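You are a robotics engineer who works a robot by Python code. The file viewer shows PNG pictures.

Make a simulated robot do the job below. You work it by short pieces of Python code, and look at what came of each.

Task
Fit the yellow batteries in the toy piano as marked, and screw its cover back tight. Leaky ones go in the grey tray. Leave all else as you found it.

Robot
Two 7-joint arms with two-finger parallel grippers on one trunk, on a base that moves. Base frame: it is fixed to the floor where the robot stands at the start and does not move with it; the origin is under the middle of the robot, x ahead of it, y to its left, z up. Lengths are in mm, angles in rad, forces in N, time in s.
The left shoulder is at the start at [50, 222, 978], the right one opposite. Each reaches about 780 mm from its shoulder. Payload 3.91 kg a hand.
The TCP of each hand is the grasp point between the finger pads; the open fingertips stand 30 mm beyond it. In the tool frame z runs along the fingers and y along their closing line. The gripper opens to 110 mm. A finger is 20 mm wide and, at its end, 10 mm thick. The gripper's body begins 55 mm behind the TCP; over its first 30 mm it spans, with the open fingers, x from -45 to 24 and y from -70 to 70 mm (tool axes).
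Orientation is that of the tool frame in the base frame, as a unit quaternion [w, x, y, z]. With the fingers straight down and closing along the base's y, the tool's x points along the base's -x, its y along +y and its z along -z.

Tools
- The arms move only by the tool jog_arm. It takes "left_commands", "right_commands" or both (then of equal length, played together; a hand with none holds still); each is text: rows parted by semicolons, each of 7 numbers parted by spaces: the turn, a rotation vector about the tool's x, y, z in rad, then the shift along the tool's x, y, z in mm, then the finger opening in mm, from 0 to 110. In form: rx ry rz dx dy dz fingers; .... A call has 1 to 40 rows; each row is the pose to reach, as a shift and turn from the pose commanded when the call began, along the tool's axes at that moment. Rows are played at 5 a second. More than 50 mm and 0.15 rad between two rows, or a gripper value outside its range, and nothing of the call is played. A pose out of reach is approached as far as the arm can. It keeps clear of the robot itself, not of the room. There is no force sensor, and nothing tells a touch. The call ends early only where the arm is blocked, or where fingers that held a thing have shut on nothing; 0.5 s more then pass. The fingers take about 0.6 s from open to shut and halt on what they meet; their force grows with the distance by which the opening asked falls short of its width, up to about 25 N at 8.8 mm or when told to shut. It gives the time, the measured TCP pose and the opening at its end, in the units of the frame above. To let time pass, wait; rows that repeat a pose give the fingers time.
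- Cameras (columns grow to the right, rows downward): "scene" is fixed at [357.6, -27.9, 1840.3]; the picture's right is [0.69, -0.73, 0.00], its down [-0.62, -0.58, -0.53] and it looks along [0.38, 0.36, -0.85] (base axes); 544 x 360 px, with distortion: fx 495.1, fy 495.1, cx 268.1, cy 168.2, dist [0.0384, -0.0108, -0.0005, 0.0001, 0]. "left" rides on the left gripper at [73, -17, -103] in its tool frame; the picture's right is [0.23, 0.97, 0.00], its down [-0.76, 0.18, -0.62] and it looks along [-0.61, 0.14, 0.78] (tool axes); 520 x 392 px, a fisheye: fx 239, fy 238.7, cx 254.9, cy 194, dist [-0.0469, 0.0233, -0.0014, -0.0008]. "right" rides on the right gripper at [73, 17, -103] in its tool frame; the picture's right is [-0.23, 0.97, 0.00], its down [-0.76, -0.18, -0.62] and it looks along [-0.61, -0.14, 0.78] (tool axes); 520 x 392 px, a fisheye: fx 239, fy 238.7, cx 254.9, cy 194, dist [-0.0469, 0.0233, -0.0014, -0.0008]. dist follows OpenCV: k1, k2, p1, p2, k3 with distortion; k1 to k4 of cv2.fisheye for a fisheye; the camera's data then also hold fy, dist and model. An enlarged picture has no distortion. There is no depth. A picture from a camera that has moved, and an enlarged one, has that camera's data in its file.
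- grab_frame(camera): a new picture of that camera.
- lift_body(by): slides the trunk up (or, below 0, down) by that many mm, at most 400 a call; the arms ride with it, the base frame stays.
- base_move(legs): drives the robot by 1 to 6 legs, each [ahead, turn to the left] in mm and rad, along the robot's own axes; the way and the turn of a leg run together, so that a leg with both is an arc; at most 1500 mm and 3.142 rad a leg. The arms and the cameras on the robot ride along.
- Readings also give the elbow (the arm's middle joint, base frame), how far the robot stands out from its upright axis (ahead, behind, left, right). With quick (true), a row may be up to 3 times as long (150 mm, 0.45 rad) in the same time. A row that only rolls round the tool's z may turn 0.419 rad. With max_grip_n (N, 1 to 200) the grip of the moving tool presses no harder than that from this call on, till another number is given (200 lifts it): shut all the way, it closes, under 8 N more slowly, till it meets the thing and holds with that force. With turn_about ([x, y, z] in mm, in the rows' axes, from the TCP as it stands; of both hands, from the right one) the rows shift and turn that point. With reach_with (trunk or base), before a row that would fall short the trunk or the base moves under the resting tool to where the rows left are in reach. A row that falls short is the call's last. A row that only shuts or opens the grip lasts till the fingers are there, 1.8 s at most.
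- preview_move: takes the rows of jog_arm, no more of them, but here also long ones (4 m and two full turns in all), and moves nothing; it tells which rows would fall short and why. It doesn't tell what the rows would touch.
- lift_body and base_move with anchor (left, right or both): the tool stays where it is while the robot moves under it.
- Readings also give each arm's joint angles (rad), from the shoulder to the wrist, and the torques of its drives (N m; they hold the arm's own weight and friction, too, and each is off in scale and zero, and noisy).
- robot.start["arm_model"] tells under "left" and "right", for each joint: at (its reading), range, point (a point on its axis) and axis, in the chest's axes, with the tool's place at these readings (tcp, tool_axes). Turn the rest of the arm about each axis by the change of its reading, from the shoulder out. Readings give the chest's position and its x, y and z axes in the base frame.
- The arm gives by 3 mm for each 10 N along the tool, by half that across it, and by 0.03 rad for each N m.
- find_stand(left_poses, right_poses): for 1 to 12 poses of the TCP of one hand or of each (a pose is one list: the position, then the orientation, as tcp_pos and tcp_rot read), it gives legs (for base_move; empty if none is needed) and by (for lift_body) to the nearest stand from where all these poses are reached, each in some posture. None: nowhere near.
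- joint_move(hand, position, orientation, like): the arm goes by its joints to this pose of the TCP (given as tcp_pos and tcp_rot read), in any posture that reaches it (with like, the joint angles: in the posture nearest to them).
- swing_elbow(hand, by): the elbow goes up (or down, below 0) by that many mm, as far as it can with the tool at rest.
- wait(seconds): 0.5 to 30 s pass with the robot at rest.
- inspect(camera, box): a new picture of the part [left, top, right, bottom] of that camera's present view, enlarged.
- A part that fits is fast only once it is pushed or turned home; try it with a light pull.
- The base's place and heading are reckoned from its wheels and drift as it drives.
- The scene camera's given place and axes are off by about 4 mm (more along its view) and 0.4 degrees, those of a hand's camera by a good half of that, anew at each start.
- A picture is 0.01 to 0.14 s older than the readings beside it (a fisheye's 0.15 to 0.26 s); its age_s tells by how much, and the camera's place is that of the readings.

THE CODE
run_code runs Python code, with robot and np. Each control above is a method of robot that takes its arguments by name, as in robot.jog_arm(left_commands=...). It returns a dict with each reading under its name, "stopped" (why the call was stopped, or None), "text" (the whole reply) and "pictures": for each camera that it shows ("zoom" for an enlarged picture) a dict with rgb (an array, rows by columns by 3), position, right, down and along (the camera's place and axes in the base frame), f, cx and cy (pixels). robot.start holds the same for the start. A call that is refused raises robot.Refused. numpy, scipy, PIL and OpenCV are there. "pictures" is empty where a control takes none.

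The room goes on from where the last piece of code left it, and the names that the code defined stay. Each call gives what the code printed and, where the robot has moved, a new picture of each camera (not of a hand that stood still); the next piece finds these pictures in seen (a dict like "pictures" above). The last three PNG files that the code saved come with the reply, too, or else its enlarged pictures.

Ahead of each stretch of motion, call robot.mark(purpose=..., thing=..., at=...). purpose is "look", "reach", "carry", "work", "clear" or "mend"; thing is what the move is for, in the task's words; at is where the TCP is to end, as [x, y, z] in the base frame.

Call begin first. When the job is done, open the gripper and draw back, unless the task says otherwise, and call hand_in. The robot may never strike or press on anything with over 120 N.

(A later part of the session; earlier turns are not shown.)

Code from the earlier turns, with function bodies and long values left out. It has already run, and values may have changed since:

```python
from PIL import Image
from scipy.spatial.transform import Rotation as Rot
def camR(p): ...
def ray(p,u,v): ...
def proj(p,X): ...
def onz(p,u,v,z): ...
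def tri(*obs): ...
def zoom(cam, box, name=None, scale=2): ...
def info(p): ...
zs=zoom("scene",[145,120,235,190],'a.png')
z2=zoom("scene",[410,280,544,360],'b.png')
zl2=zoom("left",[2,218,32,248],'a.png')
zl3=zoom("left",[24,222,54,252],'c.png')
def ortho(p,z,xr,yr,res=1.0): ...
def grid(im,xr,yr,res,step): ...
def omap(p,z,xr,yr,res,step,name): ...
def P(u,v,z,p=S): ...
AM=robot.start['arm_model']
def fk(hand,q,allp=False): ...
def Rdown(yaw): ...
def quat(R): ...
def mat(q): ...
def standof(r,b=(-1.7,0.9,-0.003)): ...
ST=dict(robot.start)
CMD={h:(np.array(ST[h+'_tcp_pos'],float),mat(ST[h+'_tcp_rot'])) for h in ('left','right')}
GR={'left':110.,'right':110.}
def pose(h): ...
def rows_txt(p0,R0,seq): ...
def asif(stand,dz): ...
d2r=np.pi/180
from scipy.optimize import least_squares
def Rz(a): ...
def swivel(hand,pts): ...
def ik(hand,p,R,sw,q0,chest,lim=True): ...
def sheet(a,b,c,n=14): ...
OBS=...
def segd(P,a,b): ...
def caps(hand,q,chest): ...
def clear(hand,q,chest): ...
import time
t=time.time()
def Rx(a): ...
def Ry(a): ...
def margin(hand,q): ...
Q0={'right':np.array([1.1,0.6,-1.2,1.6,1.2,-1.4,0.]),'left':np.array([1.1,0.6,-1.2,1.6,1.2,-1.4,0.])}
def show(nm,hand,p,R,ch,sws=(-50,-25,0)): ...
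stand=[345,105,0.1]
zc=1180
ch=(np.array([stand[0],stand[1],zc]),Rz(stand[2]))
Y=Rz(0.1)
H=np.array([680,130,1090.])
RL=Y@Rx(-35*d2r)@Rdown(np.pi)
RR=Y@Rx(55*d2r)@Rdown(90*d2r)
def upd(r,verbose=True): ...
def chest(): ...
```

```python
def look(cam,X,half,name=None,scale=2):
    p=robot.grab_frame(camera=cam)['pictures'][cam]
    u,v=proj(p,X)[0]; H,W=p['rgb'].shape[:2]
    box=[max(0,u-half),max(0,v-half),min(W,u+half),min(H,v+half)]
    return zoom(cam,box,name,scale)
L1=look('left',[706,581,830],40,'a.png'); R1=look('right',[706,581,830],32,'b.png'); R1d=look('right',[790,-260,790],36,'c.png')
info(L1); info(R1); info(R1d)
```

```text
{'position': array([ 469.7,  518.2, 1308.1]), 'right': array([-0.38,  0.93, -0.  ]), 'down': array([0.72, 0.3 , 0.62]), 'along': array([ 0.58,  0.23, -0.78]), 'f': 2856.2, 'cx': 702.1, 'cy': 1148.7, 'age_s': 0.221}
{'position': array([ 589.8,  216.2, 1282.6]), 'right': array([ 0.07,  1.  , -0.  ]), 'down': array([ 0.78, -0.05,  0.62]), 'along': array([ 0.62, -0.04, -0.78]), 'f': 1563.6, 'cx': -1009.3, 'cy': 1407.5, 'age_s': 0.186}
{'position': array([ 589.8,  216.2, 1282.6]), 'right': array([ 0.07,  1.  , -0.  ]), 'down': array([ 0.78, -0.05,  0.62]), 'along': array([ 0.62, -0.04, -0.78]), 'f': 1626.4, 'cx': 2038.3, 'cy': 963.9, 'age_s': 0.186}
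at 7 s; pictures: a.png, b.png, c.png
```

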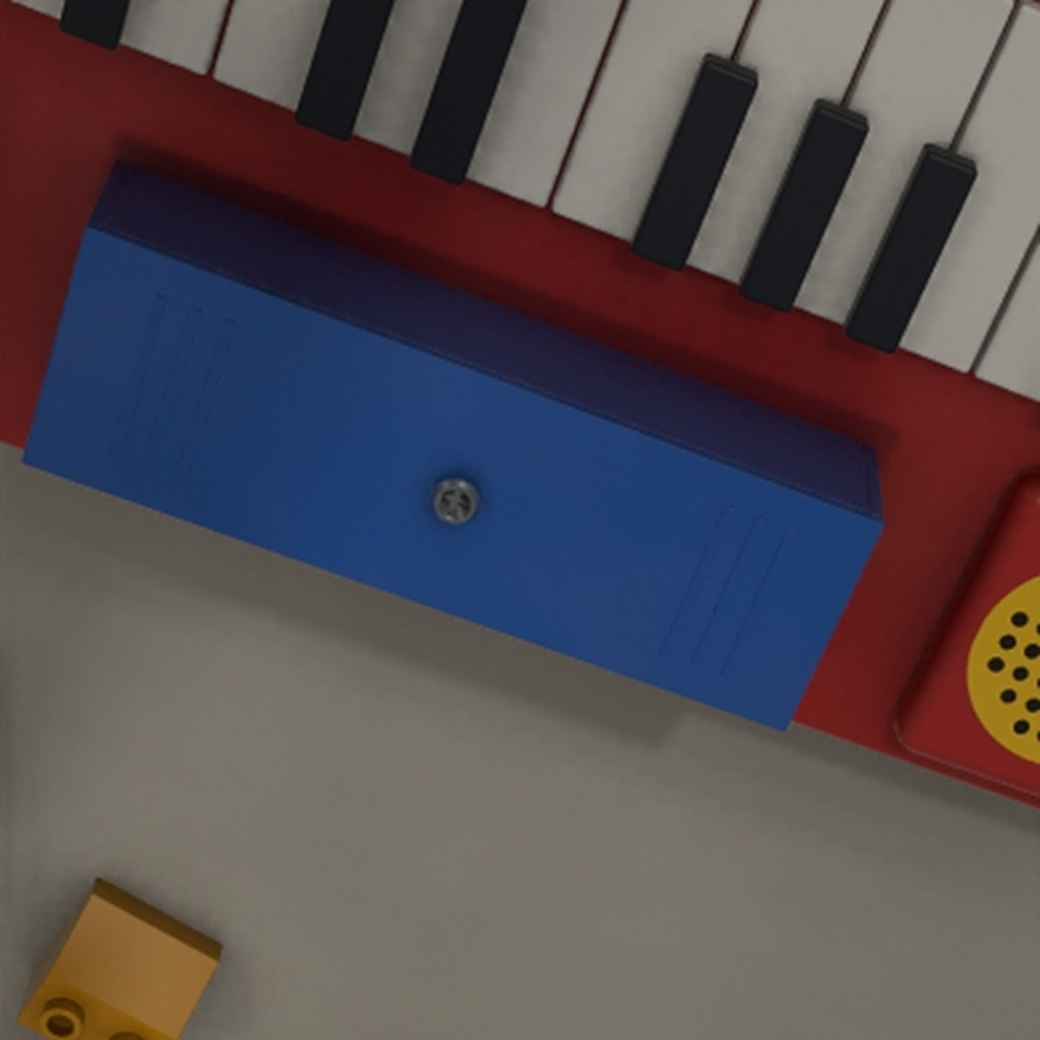

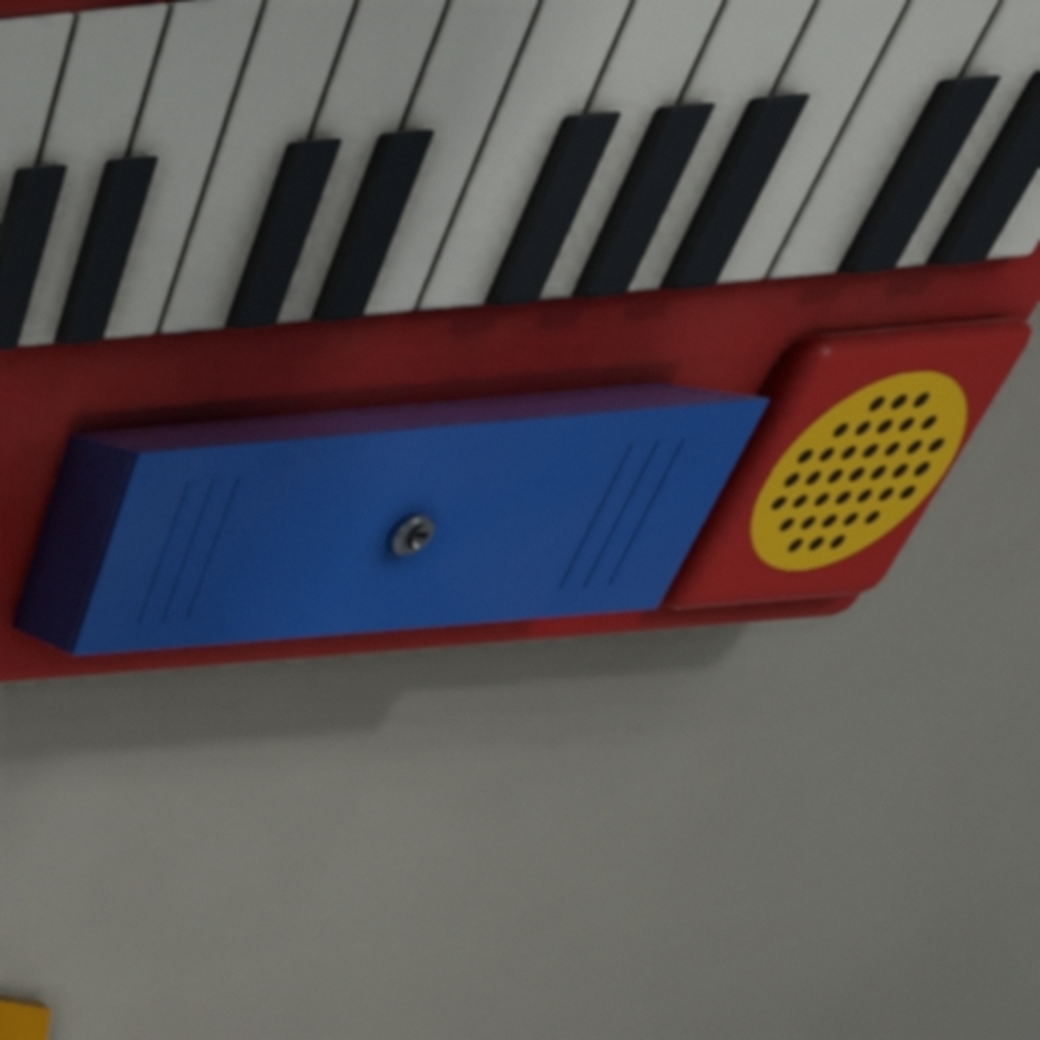

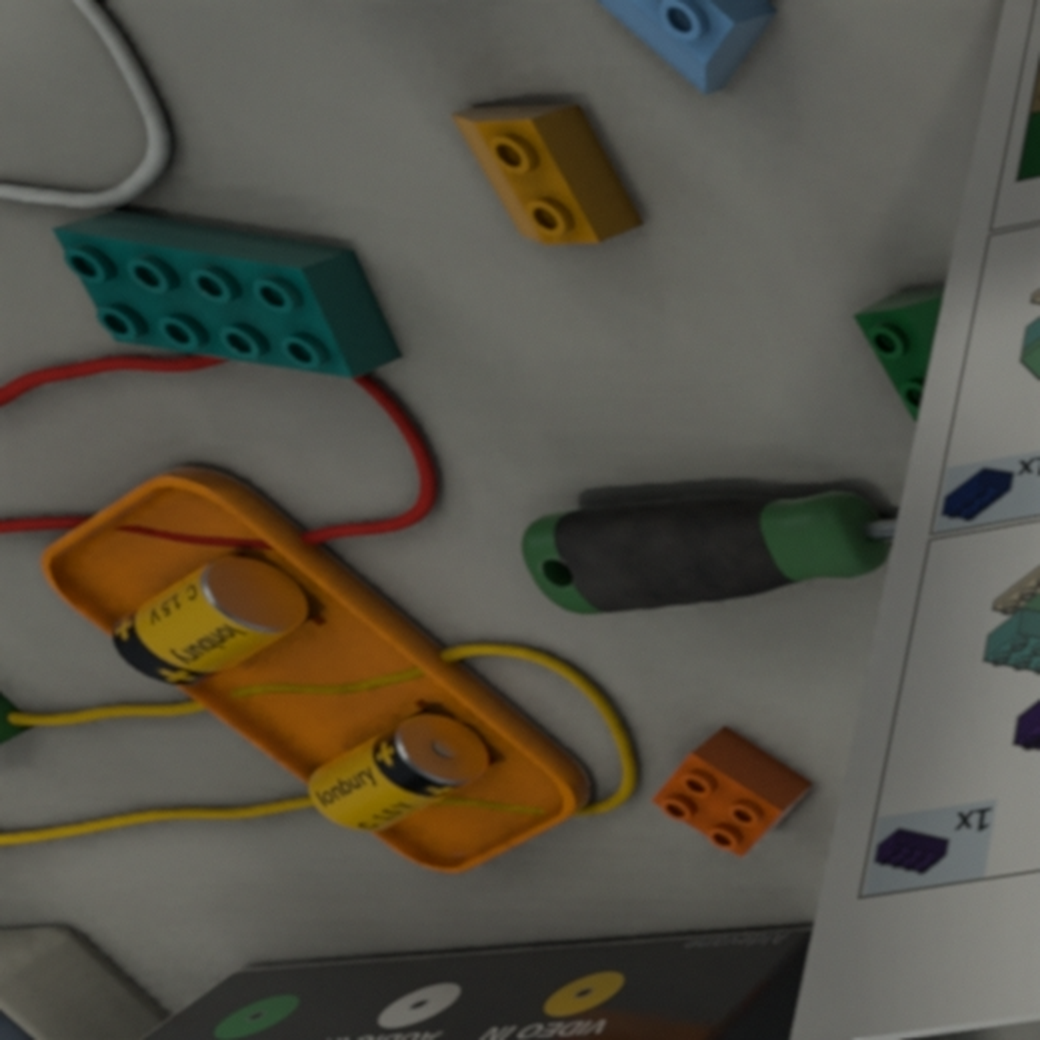

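```python
print('screw',tri((L1,455,503),(R1,419,537)))
cl=[(89,226),(884,522),(787,731),(23,461)]; cr=[(139,453),(770,398),(659,608),(75,655)]; cs=[(645,569),(228,216),(369,100),(786,444)]
C=[]
for a,b,c in zip(cl,cr,cs):
    X=tri((L1,*a),(R1,*b)); C.append(X[0]); print(X, onz(zs,*c,X[0][2]))
C=np.array(C); print('size',np.linalg.norm(C[0]-C[1]),np.linalg.norm(C[1]-C[2]),C.mean(0))
print('cover foot',tri((L1,118,160),(R1,72,434)))
print('driver neck',tri((R1d,868,528),(zl3,778,555)),'hole',tri((R1d,556,572),(zl3,184,574)))
print('B plus',tri((R1d,441,749),(zl2,700,592)),'A minus',tri((R1d,255,595),(zl2,432,456)))
print('orange',tri((R1d,725,727),(zl3,515,634)))
for z in (780,785,790,795): print(z,onz(R1d,868,528,z),onz(R1d,560,562,z))
R1w=look('right',[700,200,900],150,'a.png')
```

```text
screw (array([688.68, 560.6 , 851.51]), [2.97, 2.97])
(array([667.16, 489.07, 845.8 ]), [3.37, 3.37]) [680.   495.25 845.8 ]
(array([665.28, 631.59, 847.72]), [3.13, 3.13]) [677.56 638.77 847.72]
(array([710.33, 632.51, 847.61]), [3.11, 3.11]) [723.08 640.33 847.61]
(array([711.7 , 489.25, 846.91]), [3.07, 3.07]) [724.91 495.82 846.91]
size 142.5485684891318 45.056549362170784 [688.61 560.6  847.01]
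cover foot (array([666.83, 488.9 , 815.97]), [3.46, 3.46])
driver neck (array([ 777.61, -165.07,  795.97]), [2.13, 2.13]) hole (array([ 777.87, -253.14,  814.52]), [2.76, 2.76])
B plus (array([ 843.4 , -347.95,  800.17]), [3.15, 3.15]) A minus (array([ 784.39, -368.87,  800.43]), [2.65, 2.65])
orange (array([ 850.58, -263.29,  783.02]), [2.46, 2.46])
780 [ 783.03 -179.97  780.  ] [ 787.52 -287.76  780.  ]
785 [ 781.11 -176.03  785.  ] [ 785.55 -282.75  785.  ]
790 [ 779.18 -172.09  790.  ] [ 783.58 -277.74  790.  ]
795 [ 777.26 -168.15  795.  ] [ 781.62 -272.72  795.  ]
at 7 s; pictures: a.png
```

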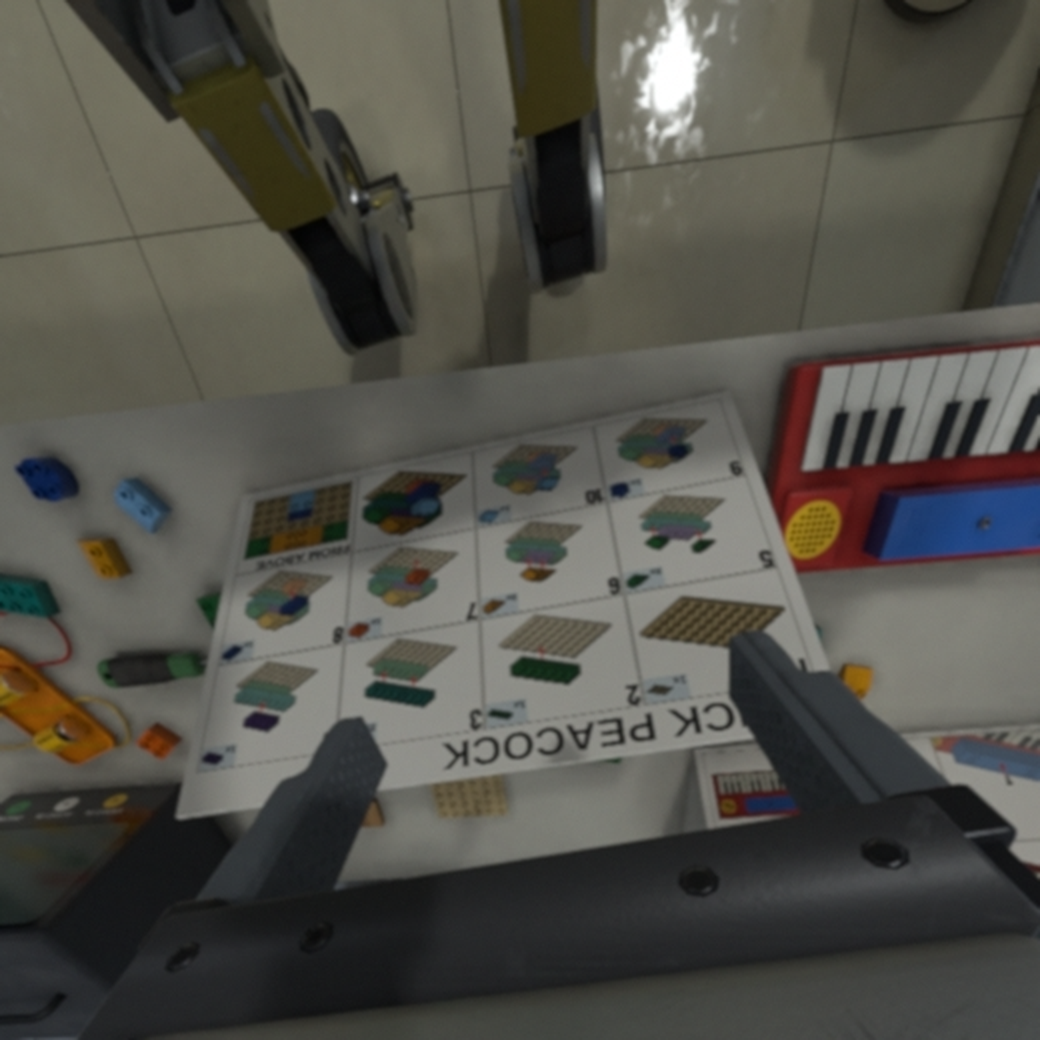

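```python
from scipy.interpolate import PchipInterpolator, CubicSpline
from scipy.spatial.transform import Slerp, RotationSpline
ZT=783
a=onz(R1w,727,392,ZT); b=onz(R1w,243,495,ZT); print(a,b,np.linalg.norm(a-b),[ (z,onz(R1w,178,818,z)) for z in (1030,1045,1060)])
OBS['card']=sheet(a,b,a+onz(R1w,178,818,1045)-b)
OBS['tv']=OBS['tv']+[-10,5,8]; OBS['card2']=OBS['card2']+[-18,-12,8]
def sync(h): CMD[h]=pose(h)
sync('left'); sync('right')
def curve(h,wps,v=42,w=0.135):
    # wps: list of (p,R,g) ; returns function s->pose and its length in rows
    P=[CMD[h][0]]+[np.array(x[0],float) for x in wps]; Rs=[CMD[h][1]]+[x[1] for x in wps]; G=[GR[h]]+[x[2] for x in wps]
    L=[max(np.linalg.norm(P[i+1]-P[i])/v,Rot.from_matrix(Rs[i].T@Rs[i+1]).magnitude()/w,1e-3) for i in range(len(wps))]
    T=np.r_[0,np.cumsum(L)]
    fp=PchipInterpolator(T,np.array(P)); fr=Slerp(T,Rot.from_matrix(np.array(Rs)))
    tt=np.linspace(0,T[-1],400); pp=fp(tt); rr=fr(tt)
    dl=np.maximum(np.linalg.norm(np.diff(pp,axis=0),axis=1)/v,(rr[:-1].inv()*rr[1:]).magnitude()/w)+1e-9
    A=np.r_[0,np.cumsum(dl)]
    def f(s):
        t=float(np.clip(np.interp(s*A[-1],A,tt),0,T[-1])); return fp(t),fr(t).as_matrix(),float(np.interp(t,T,G))
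    return f,A[-1]
def prof(n):
    wt=np.ones(n)
    for i,k in enumerate((0.35,0.7)):
        if i<n: wt[i]=min(wt[i],k)
    for i,k in enumerate((0.25,0.6)):
        if i<n: wt[-1-i]=min(wt[-1-i],k)
    return np.cumsum(wt)/wt.sum(), wt.sum()/wt.max()
def plan(left=None,right=None,v=42,w=0.135,nmin=1):
    cs={h:curve(h,x,v,w) for h,x in (('left',left),('right',right)) if x}
    L=max(c[1] for c in cs.values()); n=nmin
    while prof(n)[1]<L: n+=1
    return {h:[c[0](s) for s in prof(n)[0]] for h,c in cs.items()}
def preview(pl):
    n=len(next(iter(pl.values()))); idx=np.unique(np.round(np.linspace(0,n-1,min(n,40))).astype(int))
    return robot.preview_move(**{h+'_commands':rows_txt(*CMD[h],[s[i] for i in idx]) for h,s in pl.items()})['text']
def status(h):
    p,R=pose(h); c,Rc=CMD[h]; q=np.array(ST[h+'_joint angles'])
    print(h,'t',ST['time_s'],'p',p,'err',p-c,'rot err mrad',1e3*Rot.from_matrix(R@Rc.T).as_rotvec().round(4),'grip',ST[h+'_grip_width'],'q',q,'sw',round(swivel(h,fk(h,q,True)[2])/d2r),'tq',ST[h+'_joint torques'],'chest z',ST['chest position'][2])
def play(pl,check=True,quiet=False,**kw):
    if check:
        t=preview(pl)
        if 'every row is in reach' not in t: print('NOT PLAYED:',t); raise RuntimeError('preview')
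    n=len(next(iter(pl.values())))
    for i in range(0,n,40):
        r=robot.jog_arm(**{h+'_commands':rows_txt(*CMD[h],s[i:i+40]) for h,s in pl.items()},**kw); upd(r,False)
        for h,s in pl.items():
            p,R,g=s[i:i+40][-1]; CMD[h]=(np.array(p,float),R); GR[h]=g
        if r['stopped']:
            for h in pl: status(h); sync(h)
            raise RuntimeError('stopped')
    if not quiet:
        for h in pl: status(h)
    return r
def move(left=None,right=None,v=42,w=0.135,nmin=1,**kw): return play(plan(left,right,v,w,nmin),**kw)
def chk(pl,sws=(-45,-15)):
    for h,s in pl.items():
        for sw in sws:
            q=np.array(ST[h+'_joint angles']); worst=(1e9,); wm=(9,)
            for i,(p,R,g) in enumerate(s):
                q,e,ds=ik(h,p,R,sw*d2r,q,chest()); worst=min(worst,clear(h,q,chest())+(i,)); wm=min(wm,margin(h,q)+(i,))
            print(h,'rows',len(s),'sw',sw,'clear',worst,'margin',wm)
    print(preview(pl))
pl=plan(right=[([670,-60,1130],Rdown(135*d2r),90),([750,-200,1030],Rdown(95*d2r),70),([779,-200,905],Rdown(92*d2r),60)])
chk(pl)
```

```text
[590.45 360.   783.  ] [632.29 -57.7  783.  ] 419.78962118909925 [(1030, array([ 796.79,  -57.43, 1030.  ])), (1045, array([ 784.49,  -41.18, 1045.  ])), (1060, array([ 772.2 ,  -24.93, 1060.  ]))]
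right rows 18 sw -45 clear (53, 'cam', 'card', 16) margin (0.0, 6, 0)
right rows 18 sw -15 clear (53, 'cam', 'card', 16) margin (0.0, 6, 0)
every row is in reach
at 7 s; pictures: scene
```

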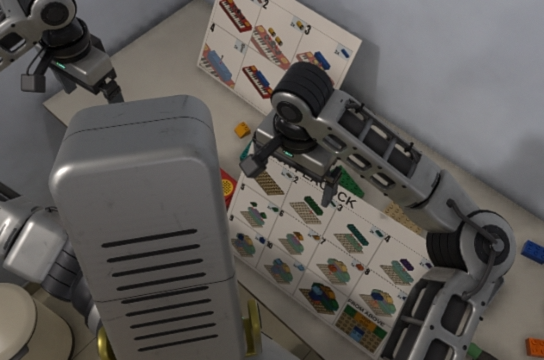

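```python
robot.mark(purpose="reach",thing="screwdriver",at=[779,-200,816])
play(pl)
R2=look('right',[779,-200,797],85,'a.png')
R2b=look('right',[779,-130,797],110,'b.png')
```

```text
right t 10.7 p [ 779.6 -200.2  904.2] err [ 0.6 -0.2 -0.8] rot err mrad [ 1.3  4.3 -3.8] grip 59.6 q [ 1.56  1.33 -1.84  1.89  1.49 -1.31  2.26] sw 10 tq [7.76, 0.63, 5.43, 0.95, 0.1, 0.04, -0.04] chest z 1177.0
at 11 s; pictures: scene, right, a.png, b.png
```

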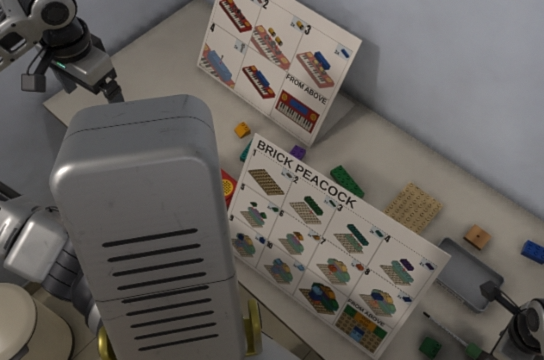

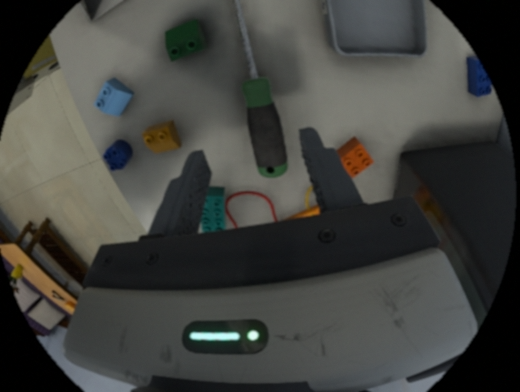

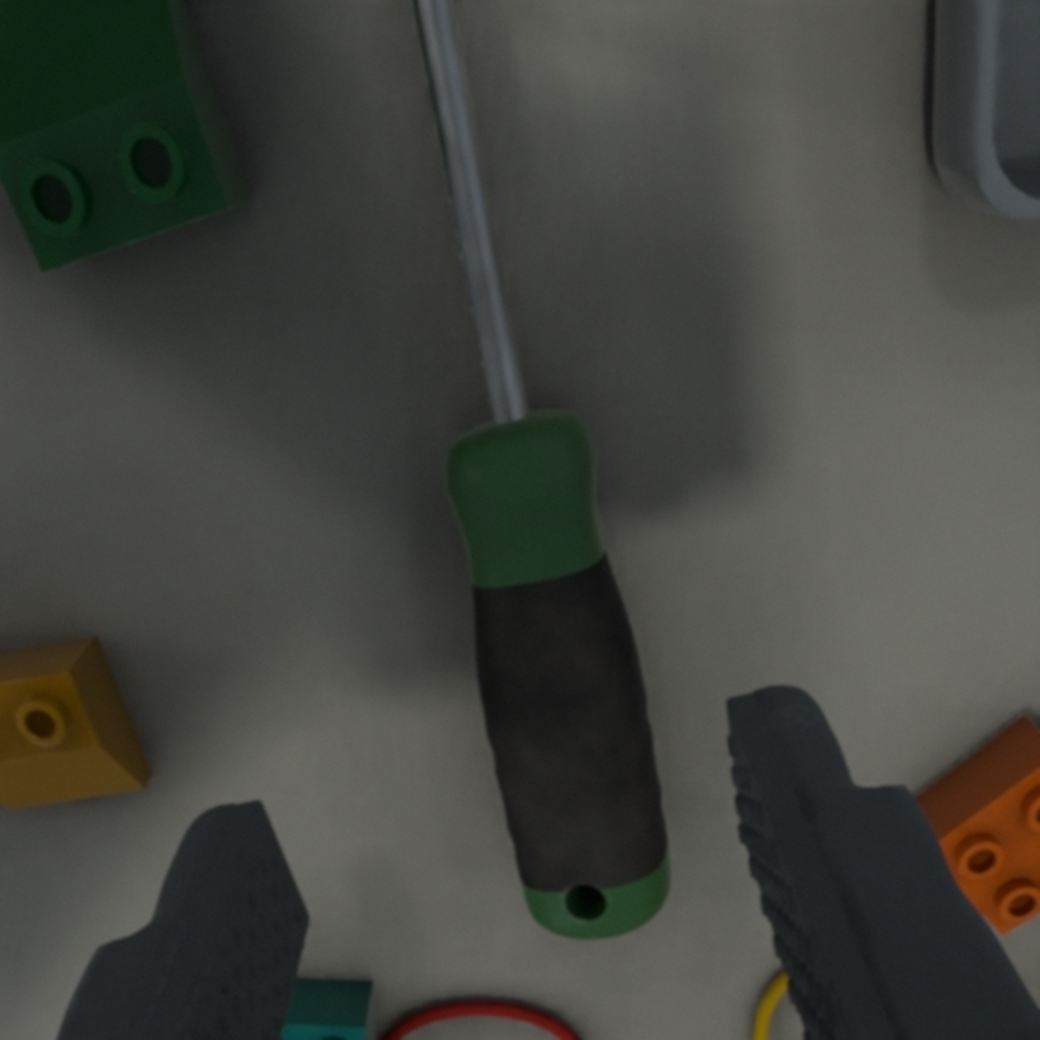

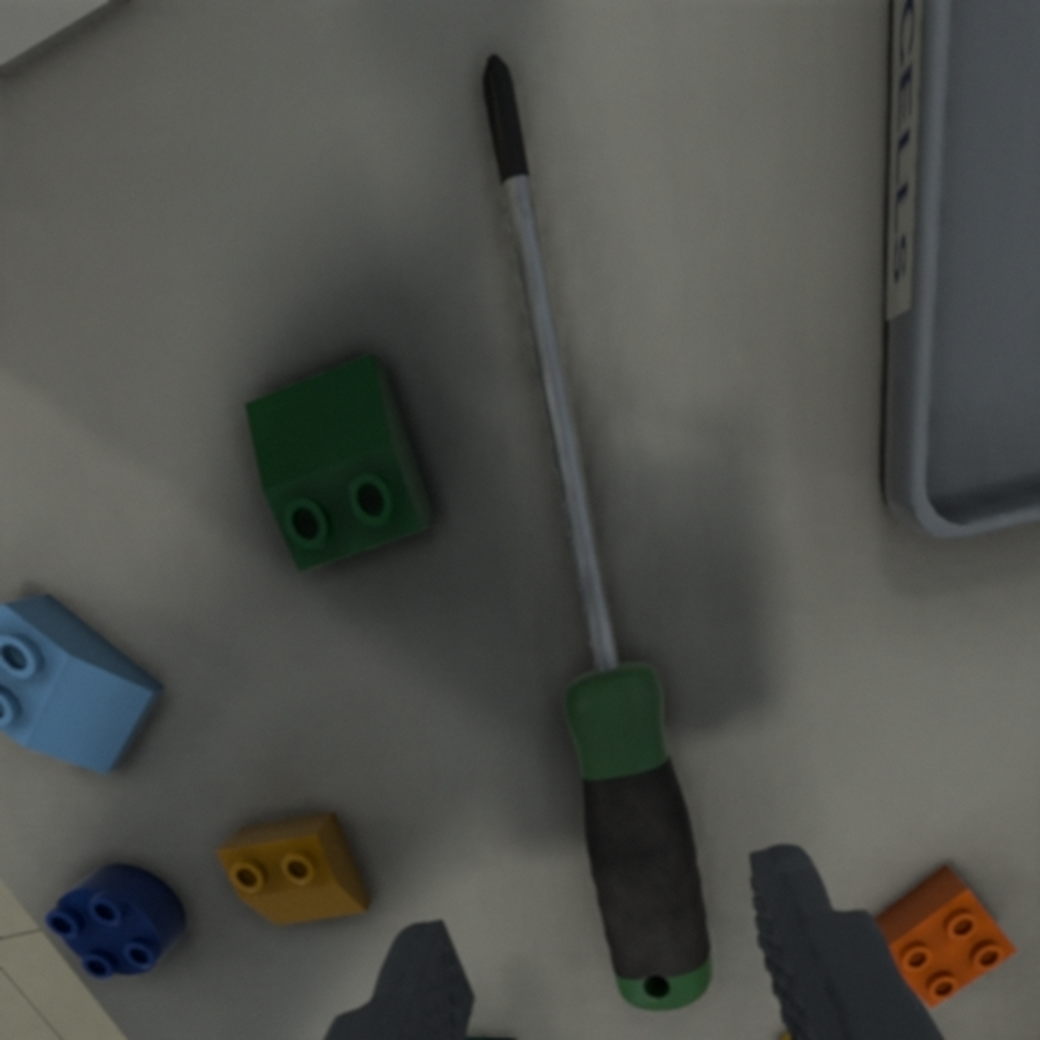

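```python
prs={'hole':((556,572),(656,986)),'gstud':((885,342),(306,524)),'ystud1':((508,154),(245,877)),'ystud2':((545,217),(296,868)),'ycorner(table)':((641,221),(331,813)),'ocorner(table)':((811,787),(946,866)),'ostud':((744,813),(961,927)),'ostud2':((722,839),(987,958)),'ostud3':((674,807),(941,988))}
for k,(a,b) in prs.items(): print(k,tri((R1d,*a),(R2b,*b)))
omap(R2b,797,(730,830),(-290,-50),0.25,10,'a.png')
print('tip',onz(R2b,495,55,797), 'scene tip', [onz(z2,108,309,z) for z in (787,797)], 'scene neck',onz(z2,466,583,797))
p,R=pose('right')
print('finger tips',proj(R2,[p+R@np.array([x,y,30]) for y in (-29.8,29.8) for x in (-7,7)]))
```

```text
hole (array([ 780.41, -258.97,  808.72]), [2.91, 2.91])
gstud (array([ 721.49, -124.87,  803.63]), [2.88, 2.88])
ystud1 (array([ 665.67, -200.94,  802.66]), [2.75, 2.75])
ystud2 (array([ 681.75, -201.36,  802.44]), [2.82, 2.82])
ycorner(table) (array([ 689.05, -194.01,  780.31]), [2.73, 2.73])
ocorner(table) (array([ 874.95, -243.34,  788.76]), [2.25, 2.25])
ostud (array([ 873.58, -255.13,  807.06]), [2.72, 2.72])
ostud2 (array([ 880.64, -264.59,  811.63]), [2.49, 2.49])
ostud3 (array([ 869.58, -277.57,  806.73]), [2.99, 2.99])
tip [783.84 -67.54 797.  ] scene tip [array([795.1 , -63.84, 787.  ]), array([790.94, -63.5 , 797.  ])] scene neck [ 794.96 -165.66  797.  ]
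finger tips [[328.69 907.93]
 [294.7  822.2 ]
 [751.34 823.19]
 [740.72 727.34]]
at 11 s; pictures: a.png
```

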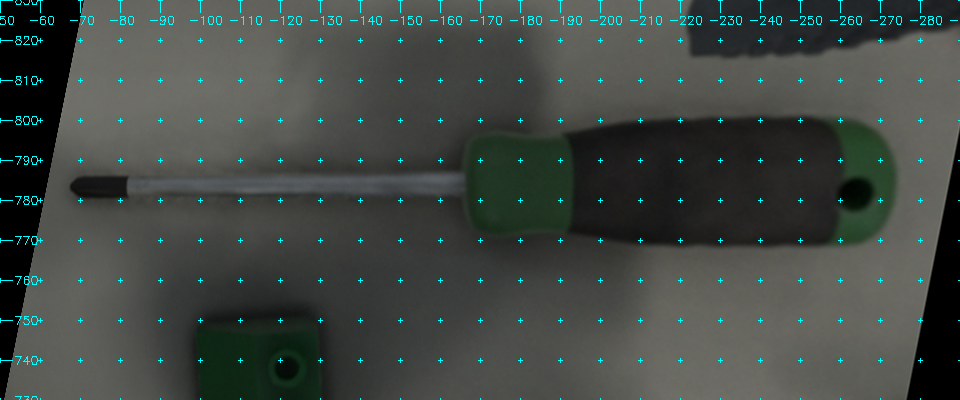

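```python
def tl(h,v): p,R=pose(h); return p+R@np.array(v,float)
def tile(ims,name,cols=2,size=520):
    ims=[np.array(Image.fromarray(i).resize((size,size),Image.LANCZOS)) for i in ims]
    while len(ims)%cols: ims.append(np.zeros_like(ims[0]))
    Image.fromarray(np.vstack([np.hstack(ims[i:i+cols]) for i in range(0,len(ims),cols)])).save(name)
FR=[look('right',tl('right',[5,y,28]),22,scale=1) for y in (-31,31)]
FL=[look('left',tl('left',[5,y,28]),22,scale=1) for y in (-56,56)]
tile([p['rgb'] for p in FR+FL],'a.png')
GRp=zoom('right',[95,110,415,280],'b.png'); GLp=zoom('left',[95,110,415,280],'c.png')
for h,F,g in (('right',FR,59.6),('left',FL,110)):
    for p,s in zip(F,(-1,1)): print(h,p['f'],proj(p,[tl(h,[x,s*g/2,30]) for x in (-7,7)]).ravel())
```

```text
right 1939.8 [338.6  373.11 279.58 224.26]
right 1939.8 [243.15 401.97 224.7  235.54]
left 1939.8 [297.12 404.63 298.38 235.79]
left 1939.8 [166.93 372.85 240.39 235.38]
at 11 s; pictures: a.png, b.png, c.png
```

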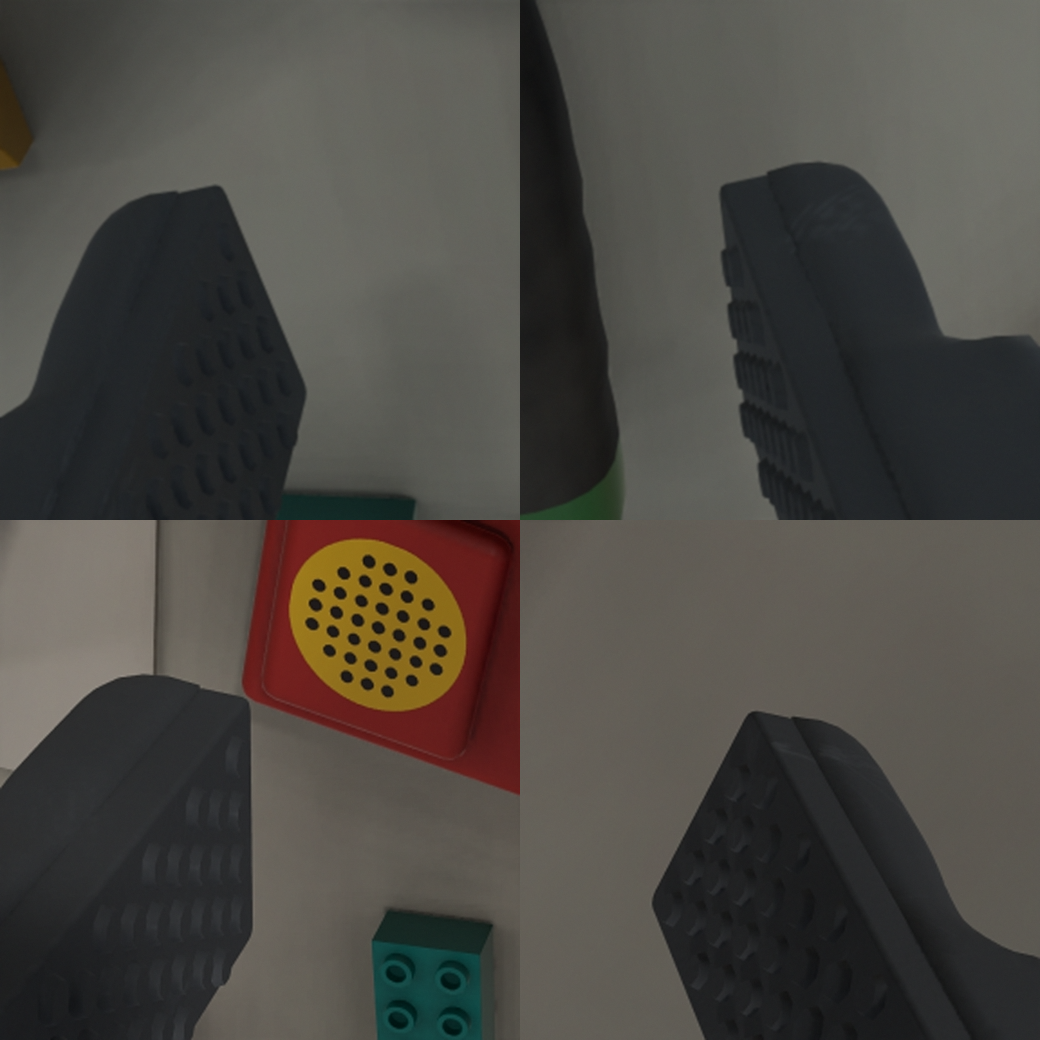

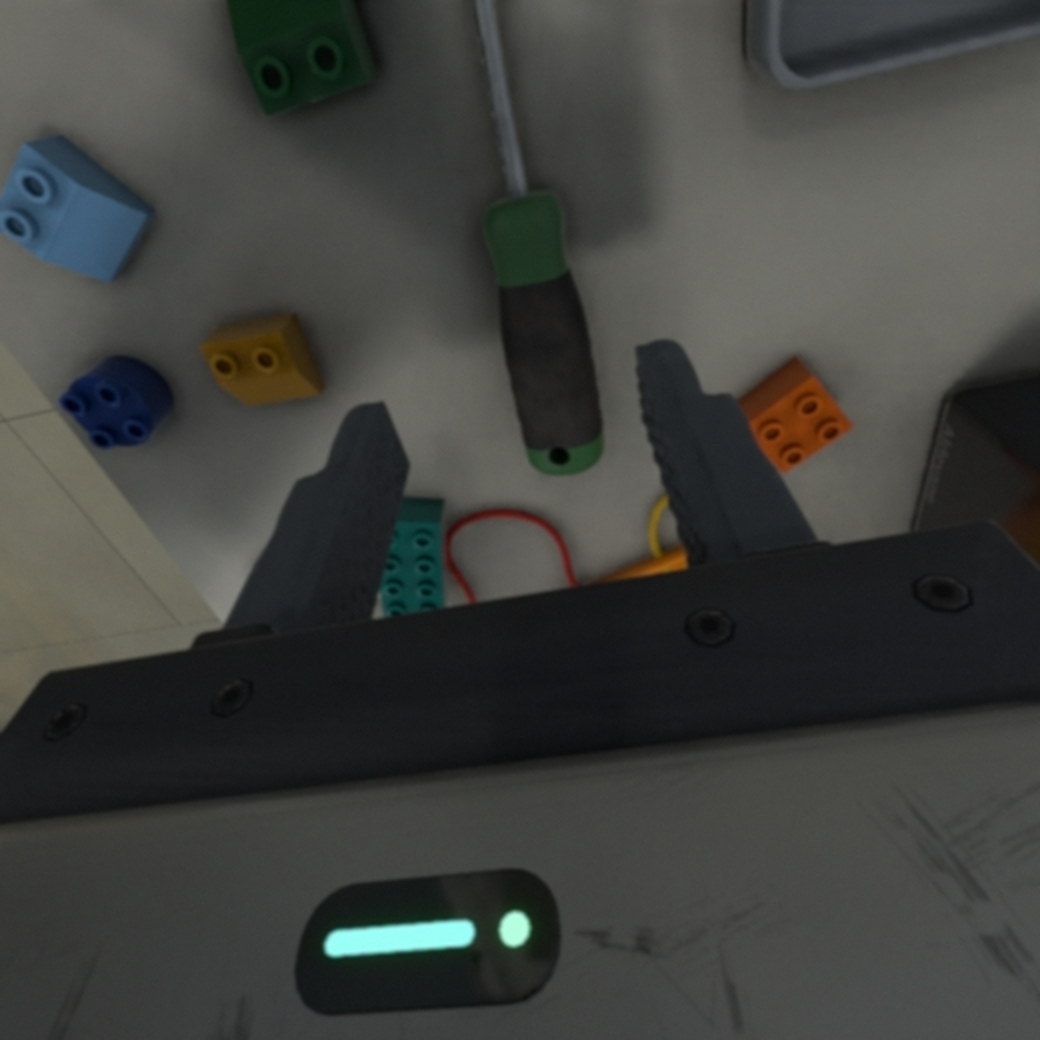

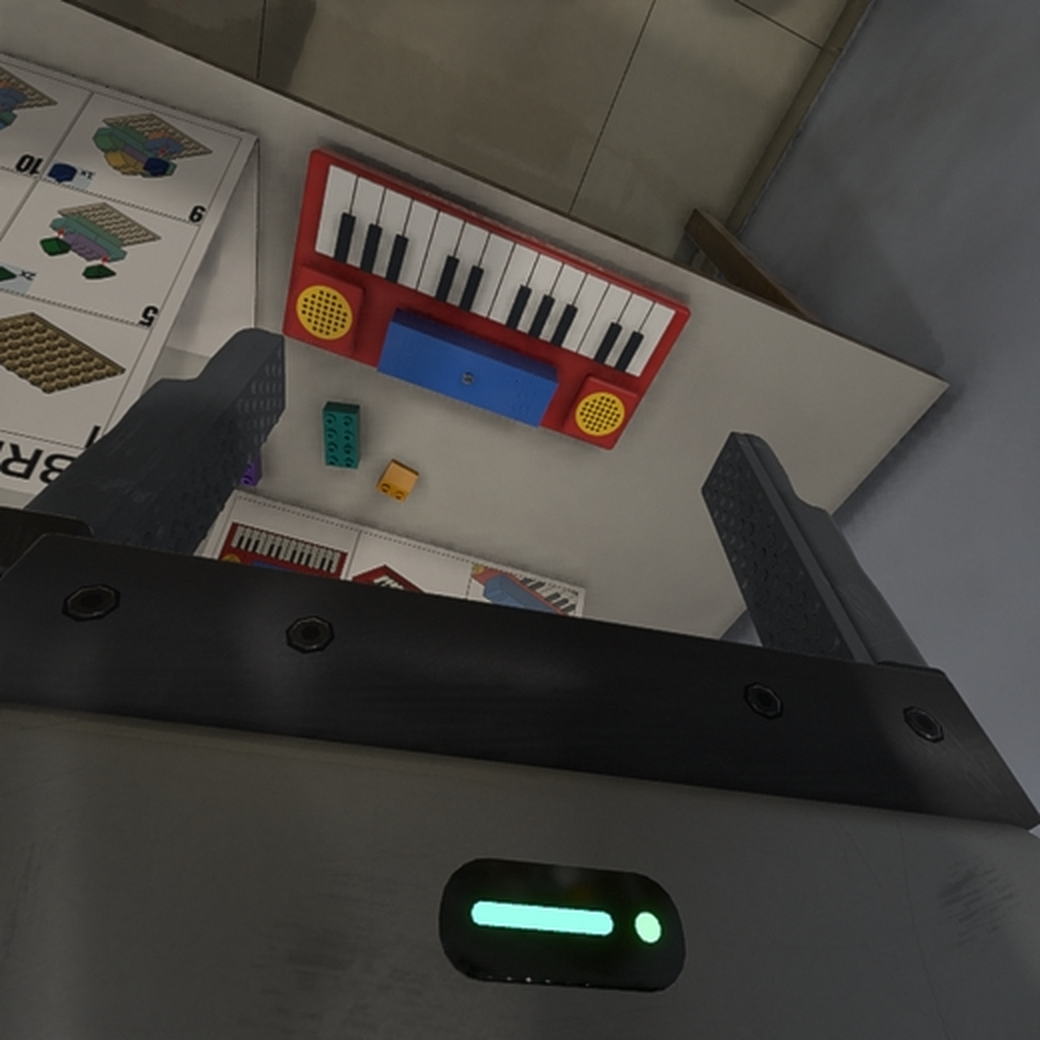

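```python
MS={'left':[],'right':[]}
def addmount(h,p,st):
    R=mat(st[h+'_tcp_rot']); t=np.array(st[h+'_tcp_pos']); MS[h].append((R.T@(p['position']-t),R.T@camR(p).T))
for h in MS: addmount(h,robot.start['pictures'][h],robot.start)
addmount('left',GLp,ST); addmount('right',GRp,ST)
MOUNT={}
for h in MS:
    for t,R in MS[h]: print(h,t,1e3*Rot.from_matrix(R).as_rotvec())
    MOUNT[h]=(np.mean([m[0] for m in MS[h]],0),Rot.from_matrix(np.array([m[1] for m in MS[h]])).mean().as_matrix())
print(L1['position'],GLp['position'],L1['right']*1e3,GLp['right']*1e3,ST['left_tcp_pos'])
def toolpose(h,p):
    Rc=Rot.from_matrix(camR(p).T).as_matrix(); R=Rc@MOUNT[h][1].T; return np.array(p['position'])-R@MOUNT[h][0],R
def cdir(p,u,v): return camR(p)@ray(p,u,v)[1]
FO=[]; SO=[]; LO=[]
def fobs(h,p,u,v,sx,sy,g): FO.append((h,cdir(p,u,v),sx,sy,g))
def lobs(name,h,view,p,u,v,px=1.5): LO.append((name,h,view,toolpose(h,p),cdir(p,u,v),max(px/p['f'],4e-4)))
fobs('right',FR[0],222,185,1,-1,59.6); fobs('right',FR[0],307,390,-1,-1,59.6); fobs('right',FR[1],199,185,1,1,59.6)
fobs('left',FL[0],250,179,1,-1,110); fobs('left',FL[0],252,411,-1,-1,110); fobs('left',FL[1],233,190,1,1,110); fobs('left',FL[1],131,383,-1,1,110)
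fobs('right',R1w,365,716,1,-1,109.8); fobs('right',R1w,387,766,-1,-1,109.8); fobs('right',R1w,729,634,1,1,109.8); fobs('right',R1w,729,695,-1,1,109.8)
for k,uv in enumerate([(65,721),(231,697),(710,627),(943,593)]): SO.append(('right',cdir(GRp,*uv),k))
for k,uv in enumerate([(91,602),(310,634),(763,700),(924,723)]): SO.append(('left',cdir(GLp,*uv),k))
for k,(a,b) in prs.items():
    if k!='ostud2': lobs(k,'right','R1',R1d,*a); lobs(k,'right','R2',R2b,*b)
for i,(a,b) in enumerate(zip(cl,cr)): lobs('cov%d'%i,'left','L1',L1,*a); lobs('cov%d'%i,'right','R1',R1,*b)
CAL={h:MOUNT[h] for h in MOUNT}; LM={}
def unit(v): return v/np.linalg.norm(v)
def bundle(verbose=True):
    names=sorted({o[0] for o in LO}); names=[n for n in names if len({(o[1],o[2]) for o in LO if o[0]==n})>1]; obs=[o for o in LO if o[0] in names]
    views=sorted({(o[1],o[2]) for o in obs}); X0=[]
    for n in names:
        A=np.zeros((3,3)); b=np.zeros(3)
        for o in obs:
            if o[0]==n:
                t,R=o[3]; c=t+R@MOUNT[o[1]][0]; d=R@MOUNT[o[1]][1]@o[4]; M=np.eye(3)-np.outer(d,d); A+=M; b+=M@c
        X0.append(np.linalg.solve(A,b))
    g0=np.array([9.5,1.5,30,20,-50,24,48]); gs=np.array([1.5,2,0.5,20,20,20,20]); nv=len(views)
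    x0=np.r_[np.zeros(12),g0,np.zeros(6*nv),np.ravel(X0)]
    def cal(x): return {h:(MOUNT[h][0]+x[6*i:6*i+3],Rot.from_rotvec(x[6*i+3:6*i+6]*1e-3).as_matrix()@MOUNT[h][1]) for i,h in enumerate(('left','right'))}
    def res(x,parts=False):
        c=cal(x); g=x[12:19]; V=x[19:19+6*nv].reshape(-1,6); X=x[19+6*nv:].reshape(-1,3); VR=Rot.from_rotvec(V[:,3:]*1e-3).as_matrix()
        r0=np.r_[x[:12]/np.tile([1.8,1.8,1.8,4,4,4],2),(g-g0)/gs,(V/[.4,.4,.4,1.5,1.5,1.5]).ravel()]
        r1=[(unit(np.array([sx*g[0],sy*(gg/2+g[1]),g[2]])-c[h][0])-c[h][1]@d)/1.5e-3 for h,d,sx,sy,gg in FO]
        r2=[(unit(np.array([g[3],[-g[6],-g[5],g[5],g[6]][k],g[4]])-c[h][0])-c[h][1]@d)/2e-3 for h,d,k in SO]
        r3=[]
        for n,h,vw,(t,R),d,s in obs:
            j=views.index((h,vw)); R=VR[j]@R; t=t+V[j,:3]
            r3.append((unit(X[names.index(n)]-t-R@c[h][0])-R@c[h][1]@d)/s)
        if parts: return r0,np.array(r1),np.array(r2),np.array(r3)
        return np.r_[r0,np.ravel(r1),np.ravel(r2),np.ravel(r3)]
    r=least_squares(res,x0,loss='soft_l1',f_scale=2.5,max_nfev=25); x=r.x; CAL.update(cal(x))
    sd=np.sqrt(np.diag(np.linalg.inv(r.jac.T@r.jac)))
    X=x[19+6*nv:].reshape(-1,3); SX=sd[19+6*nv:].reshape(-1,3)
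    for n,p in zip(names,X): LM[n]=p
    print('left',x[:6],'sd',sd[:6]); print('right',x[6:12],'sd',sd[6:12]); print('grip',x[12:19])
    pr=res(x,True); print('rms',[round(float(np.sqrt(np.mean(p**2))),2) for p in pr])
    for o,e in zip(obs,pr[3]):
        if np.linalg.norm(e)>3: print('outlier',o[:3],np.linalg.norm(e).round(1))
    if verbose:
        for v,d in zip(views,x[19:19+6*nv].reshape(-1,6)): print(v,d)
        for n,p,s in zip(names,X,SX): print(n,p,s)
def fix(h,p):
    t,R=toolpose(h,p); q=dict(p); Rc=R@CAL[h][1]; q['position']=t+R@CAL[h][0]; q['right'],q['down'],q['along']=Rc.T; return q
def intool(h,p):
    q=dict(p); q['position']=CAL[h][0]; q['right'],q['down'],q['along']=CAL[h][1].T; return q
bundle()
omap(fix('right',R2b),797,(730,830),(-290,-50),0.25,10,'a.png')
```

```text
left [  73.83  -16.45 -103.6 ] [-566.32 -452.   1289.69]
left [  74.91  -18.23 -103.6 ] [-567.33 -449.74 1286.26]
right [  73.53   15.45 -103.8 ] [-479.32 -601.11 1721.95]
right [  71.51   14.89 -103.26] [-478.64 -599.9  1722.85]
[ 469.7  518.2 1308.1] [ 469.3  518.6 1307.8] [-378.3  925.7   -2.1] [-378.9  925.5   -0.1] [540.4, 548.4, 1204.2]
left [-0.47  2.48 -0.79  1.27  2.51  0.47] sd [0.57 0.31 0.77 1.68 2.58 1.84]
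right [-2.45  2.19  1.58  1.11 -5.69  3.02] sd [0.56 0.3  0.78 1.6  2.5  1.63]
grip [  9.56   0.66  29.95  23.46 -64.25  24.9   45.37]
rms [0.57, 0.89, 0.47, 0.18]
('left', 'L1') [-0.13 -0.05 -0.05 -0.17  0.77 -0.27]
('right', 'R1') [ 0.23  0.12  0.02  0.95 -0.94  0.37]
('right', 'R2') [-0.09 -0.07  0.03 -0.1  -0.01 -0.17]
cov0 [670.59 491.43 842.61] [1.39 0.95 2.46]
cov1 [669.27 635.66 842.93] [1.6  1.6  2.85]
cov2 [714.7  636.45 843.06] [1.83 1.66 2.88]
cov3 [715.23 491.46 843.91] [1.58 0.99 2.52]
gstud [ 724.96 -126.54  799.63] [0.63 0.66 1.58]
hole [ 783.61 -259.85  807.81] [0.63 1.79 2.64]
ocorner(table) [ 882.46 -251.32  778.62] [1.89 2.62 4.33]
ostud [ 881.65 -264.3   796.37] [2.27 3.44 4.95]
ostud3 [ 876.56 -285.87  797.94] [2.59 4.58 5.8 ]
ycorner(table) [ 692.36 -195.55  777.64] [0.74 0.88 1.8 ]
ystud1 [ 668.98 -202.13  800.45] [0.77 0.86 1.61]
ystud2 [ 685.08 -202.63  800.2 ] [0.74 0.87 1.66]
at 11 s; pictures: a.png
```

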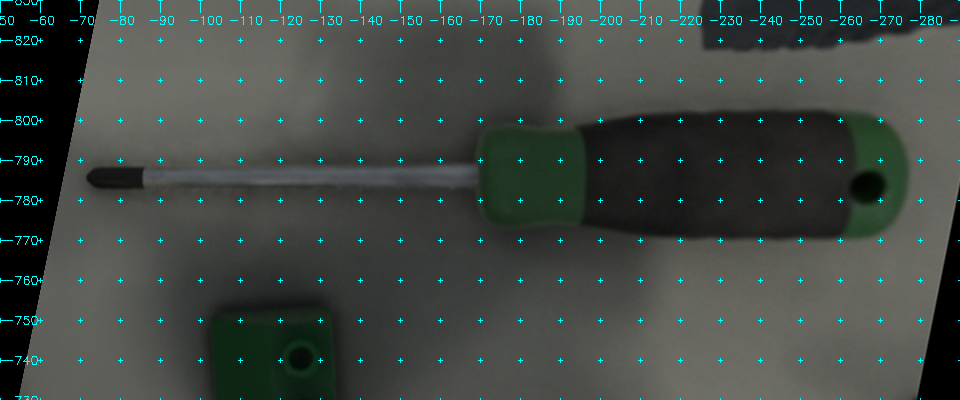

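```python
for i in range(2):
    r=robot.grab_frame(camera='right'); print(r['text'], r['pictures']['right']['position'], r['pictures']['right']['right']*1e3)
print(seen['right']['position'] if 'right' in seen else None, GRp['position'], R2['position'], ST['right_tcp_pos'], ST['right_tcp_rot'])
print(ST['text'])
for h in ('left','right'):
    p,R=fk(h,ST[h+'_joint angles']); cp,cR=chest(); print(h,cp+cR@p)
```

```text
taken [ 792.7 -128.4 1007.5] [ 980.7 -195.3   -3.1]
taken [ 792.7 -128.4 1007.5] [ 980.7 -195.3   -3.1]
[ 792.7 -128.4 1007.5] [ 792.7 -128.4 1007.5] [ 792.7 -128.4 1007.5] [779.6, -200.2, 904.2] [-0.002, 0.696, 0.718, -0.001]
time_s: 10.7
left_tcp_pos: [540.4, 548.4, 1204.2]
left_tcp_rot: [0.0, -0.079, 0.997, 0.0]
left_grip_width: 110.0
left_joint angles: [0.483, 1.957, 0.056, 1.979, 2.142, -1.913, 0.424]
left_joint torques: [2.94, 8.83, 4.44, -2.06, 0.06, -0.02, 0.05]
left_elbow: [278.3, 602.7, 1286.3]
right_tcp_pos: [779.6, -200.2, 904.2]
right_tcp_rot: [-0.002, 0.696, 0.718, -0.001]
right_grip_width: 59.6
right_joint angles: [1.56, 1.33, -1.84, 1.885, 1.485, -1.307, 2.264]
right_joint torques: [7.76, 0.63, 5.43, 0.95, 0.1, 0.04, -0.04]
right_elbow: [559.7, -370.3, 1172.8]
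right joints allow a turn about the tool's z of: [0.698, -5.236]
trunk travel left (down, up): [-419.0, 63.0]
robot x, y, heading: [343.1, 111.5, 0.163]
stands out: [443.0, 293.0, 567.0, 570.0]
chest position: [341.4, 108.1, 1177.0]
chest axes: [[0.9875, 0.1579, 0.0], [-0.1579, 0.9875, 0.0], [0.0, 0.0, 1.0]]
left [ 540.54  547.77 1203.24]
right [ 779.22 -200.31  903.63]
at 11 s; pictures: none, as the robot has not moved
```

```python
omap(z2,794,(750,850),(-230,-50),0.2,10,'b.png')
DRV=(np.array([786.3,-210,812.5]),Rdown(90.4*d2r))
robot.mark(purpose="reach",thing="screwdriver",at=DRV[0].tolist())
move(right=[([785.5,-209,860],DRV[1],56),(DRV[0],DRV[1],52)],v=25)
def grip(h,g,**kw):
    return play({h:[(CMD[h][0],CMD[h][1],g)]},check=False,**kw)
R3=look('right',[786,-200,797],125,'a.png')
```

```text
right t 12.3 p [ 786.1 -208.2  812. ] err [-0.2  1.8 -0.5] rot err mrad [ 1.4 -1.4  1.5] grip 52.5 q [ 1.41  1.22 -1.97  1.71  1.42 -1.04  2.27] sw 20 tq [7.52, 1.11, 4.79, 0.89, 0.01, 0.1, -0.13] chest z 1175.2
at 12 s; pictures: scene, right, b.png, a.png
```

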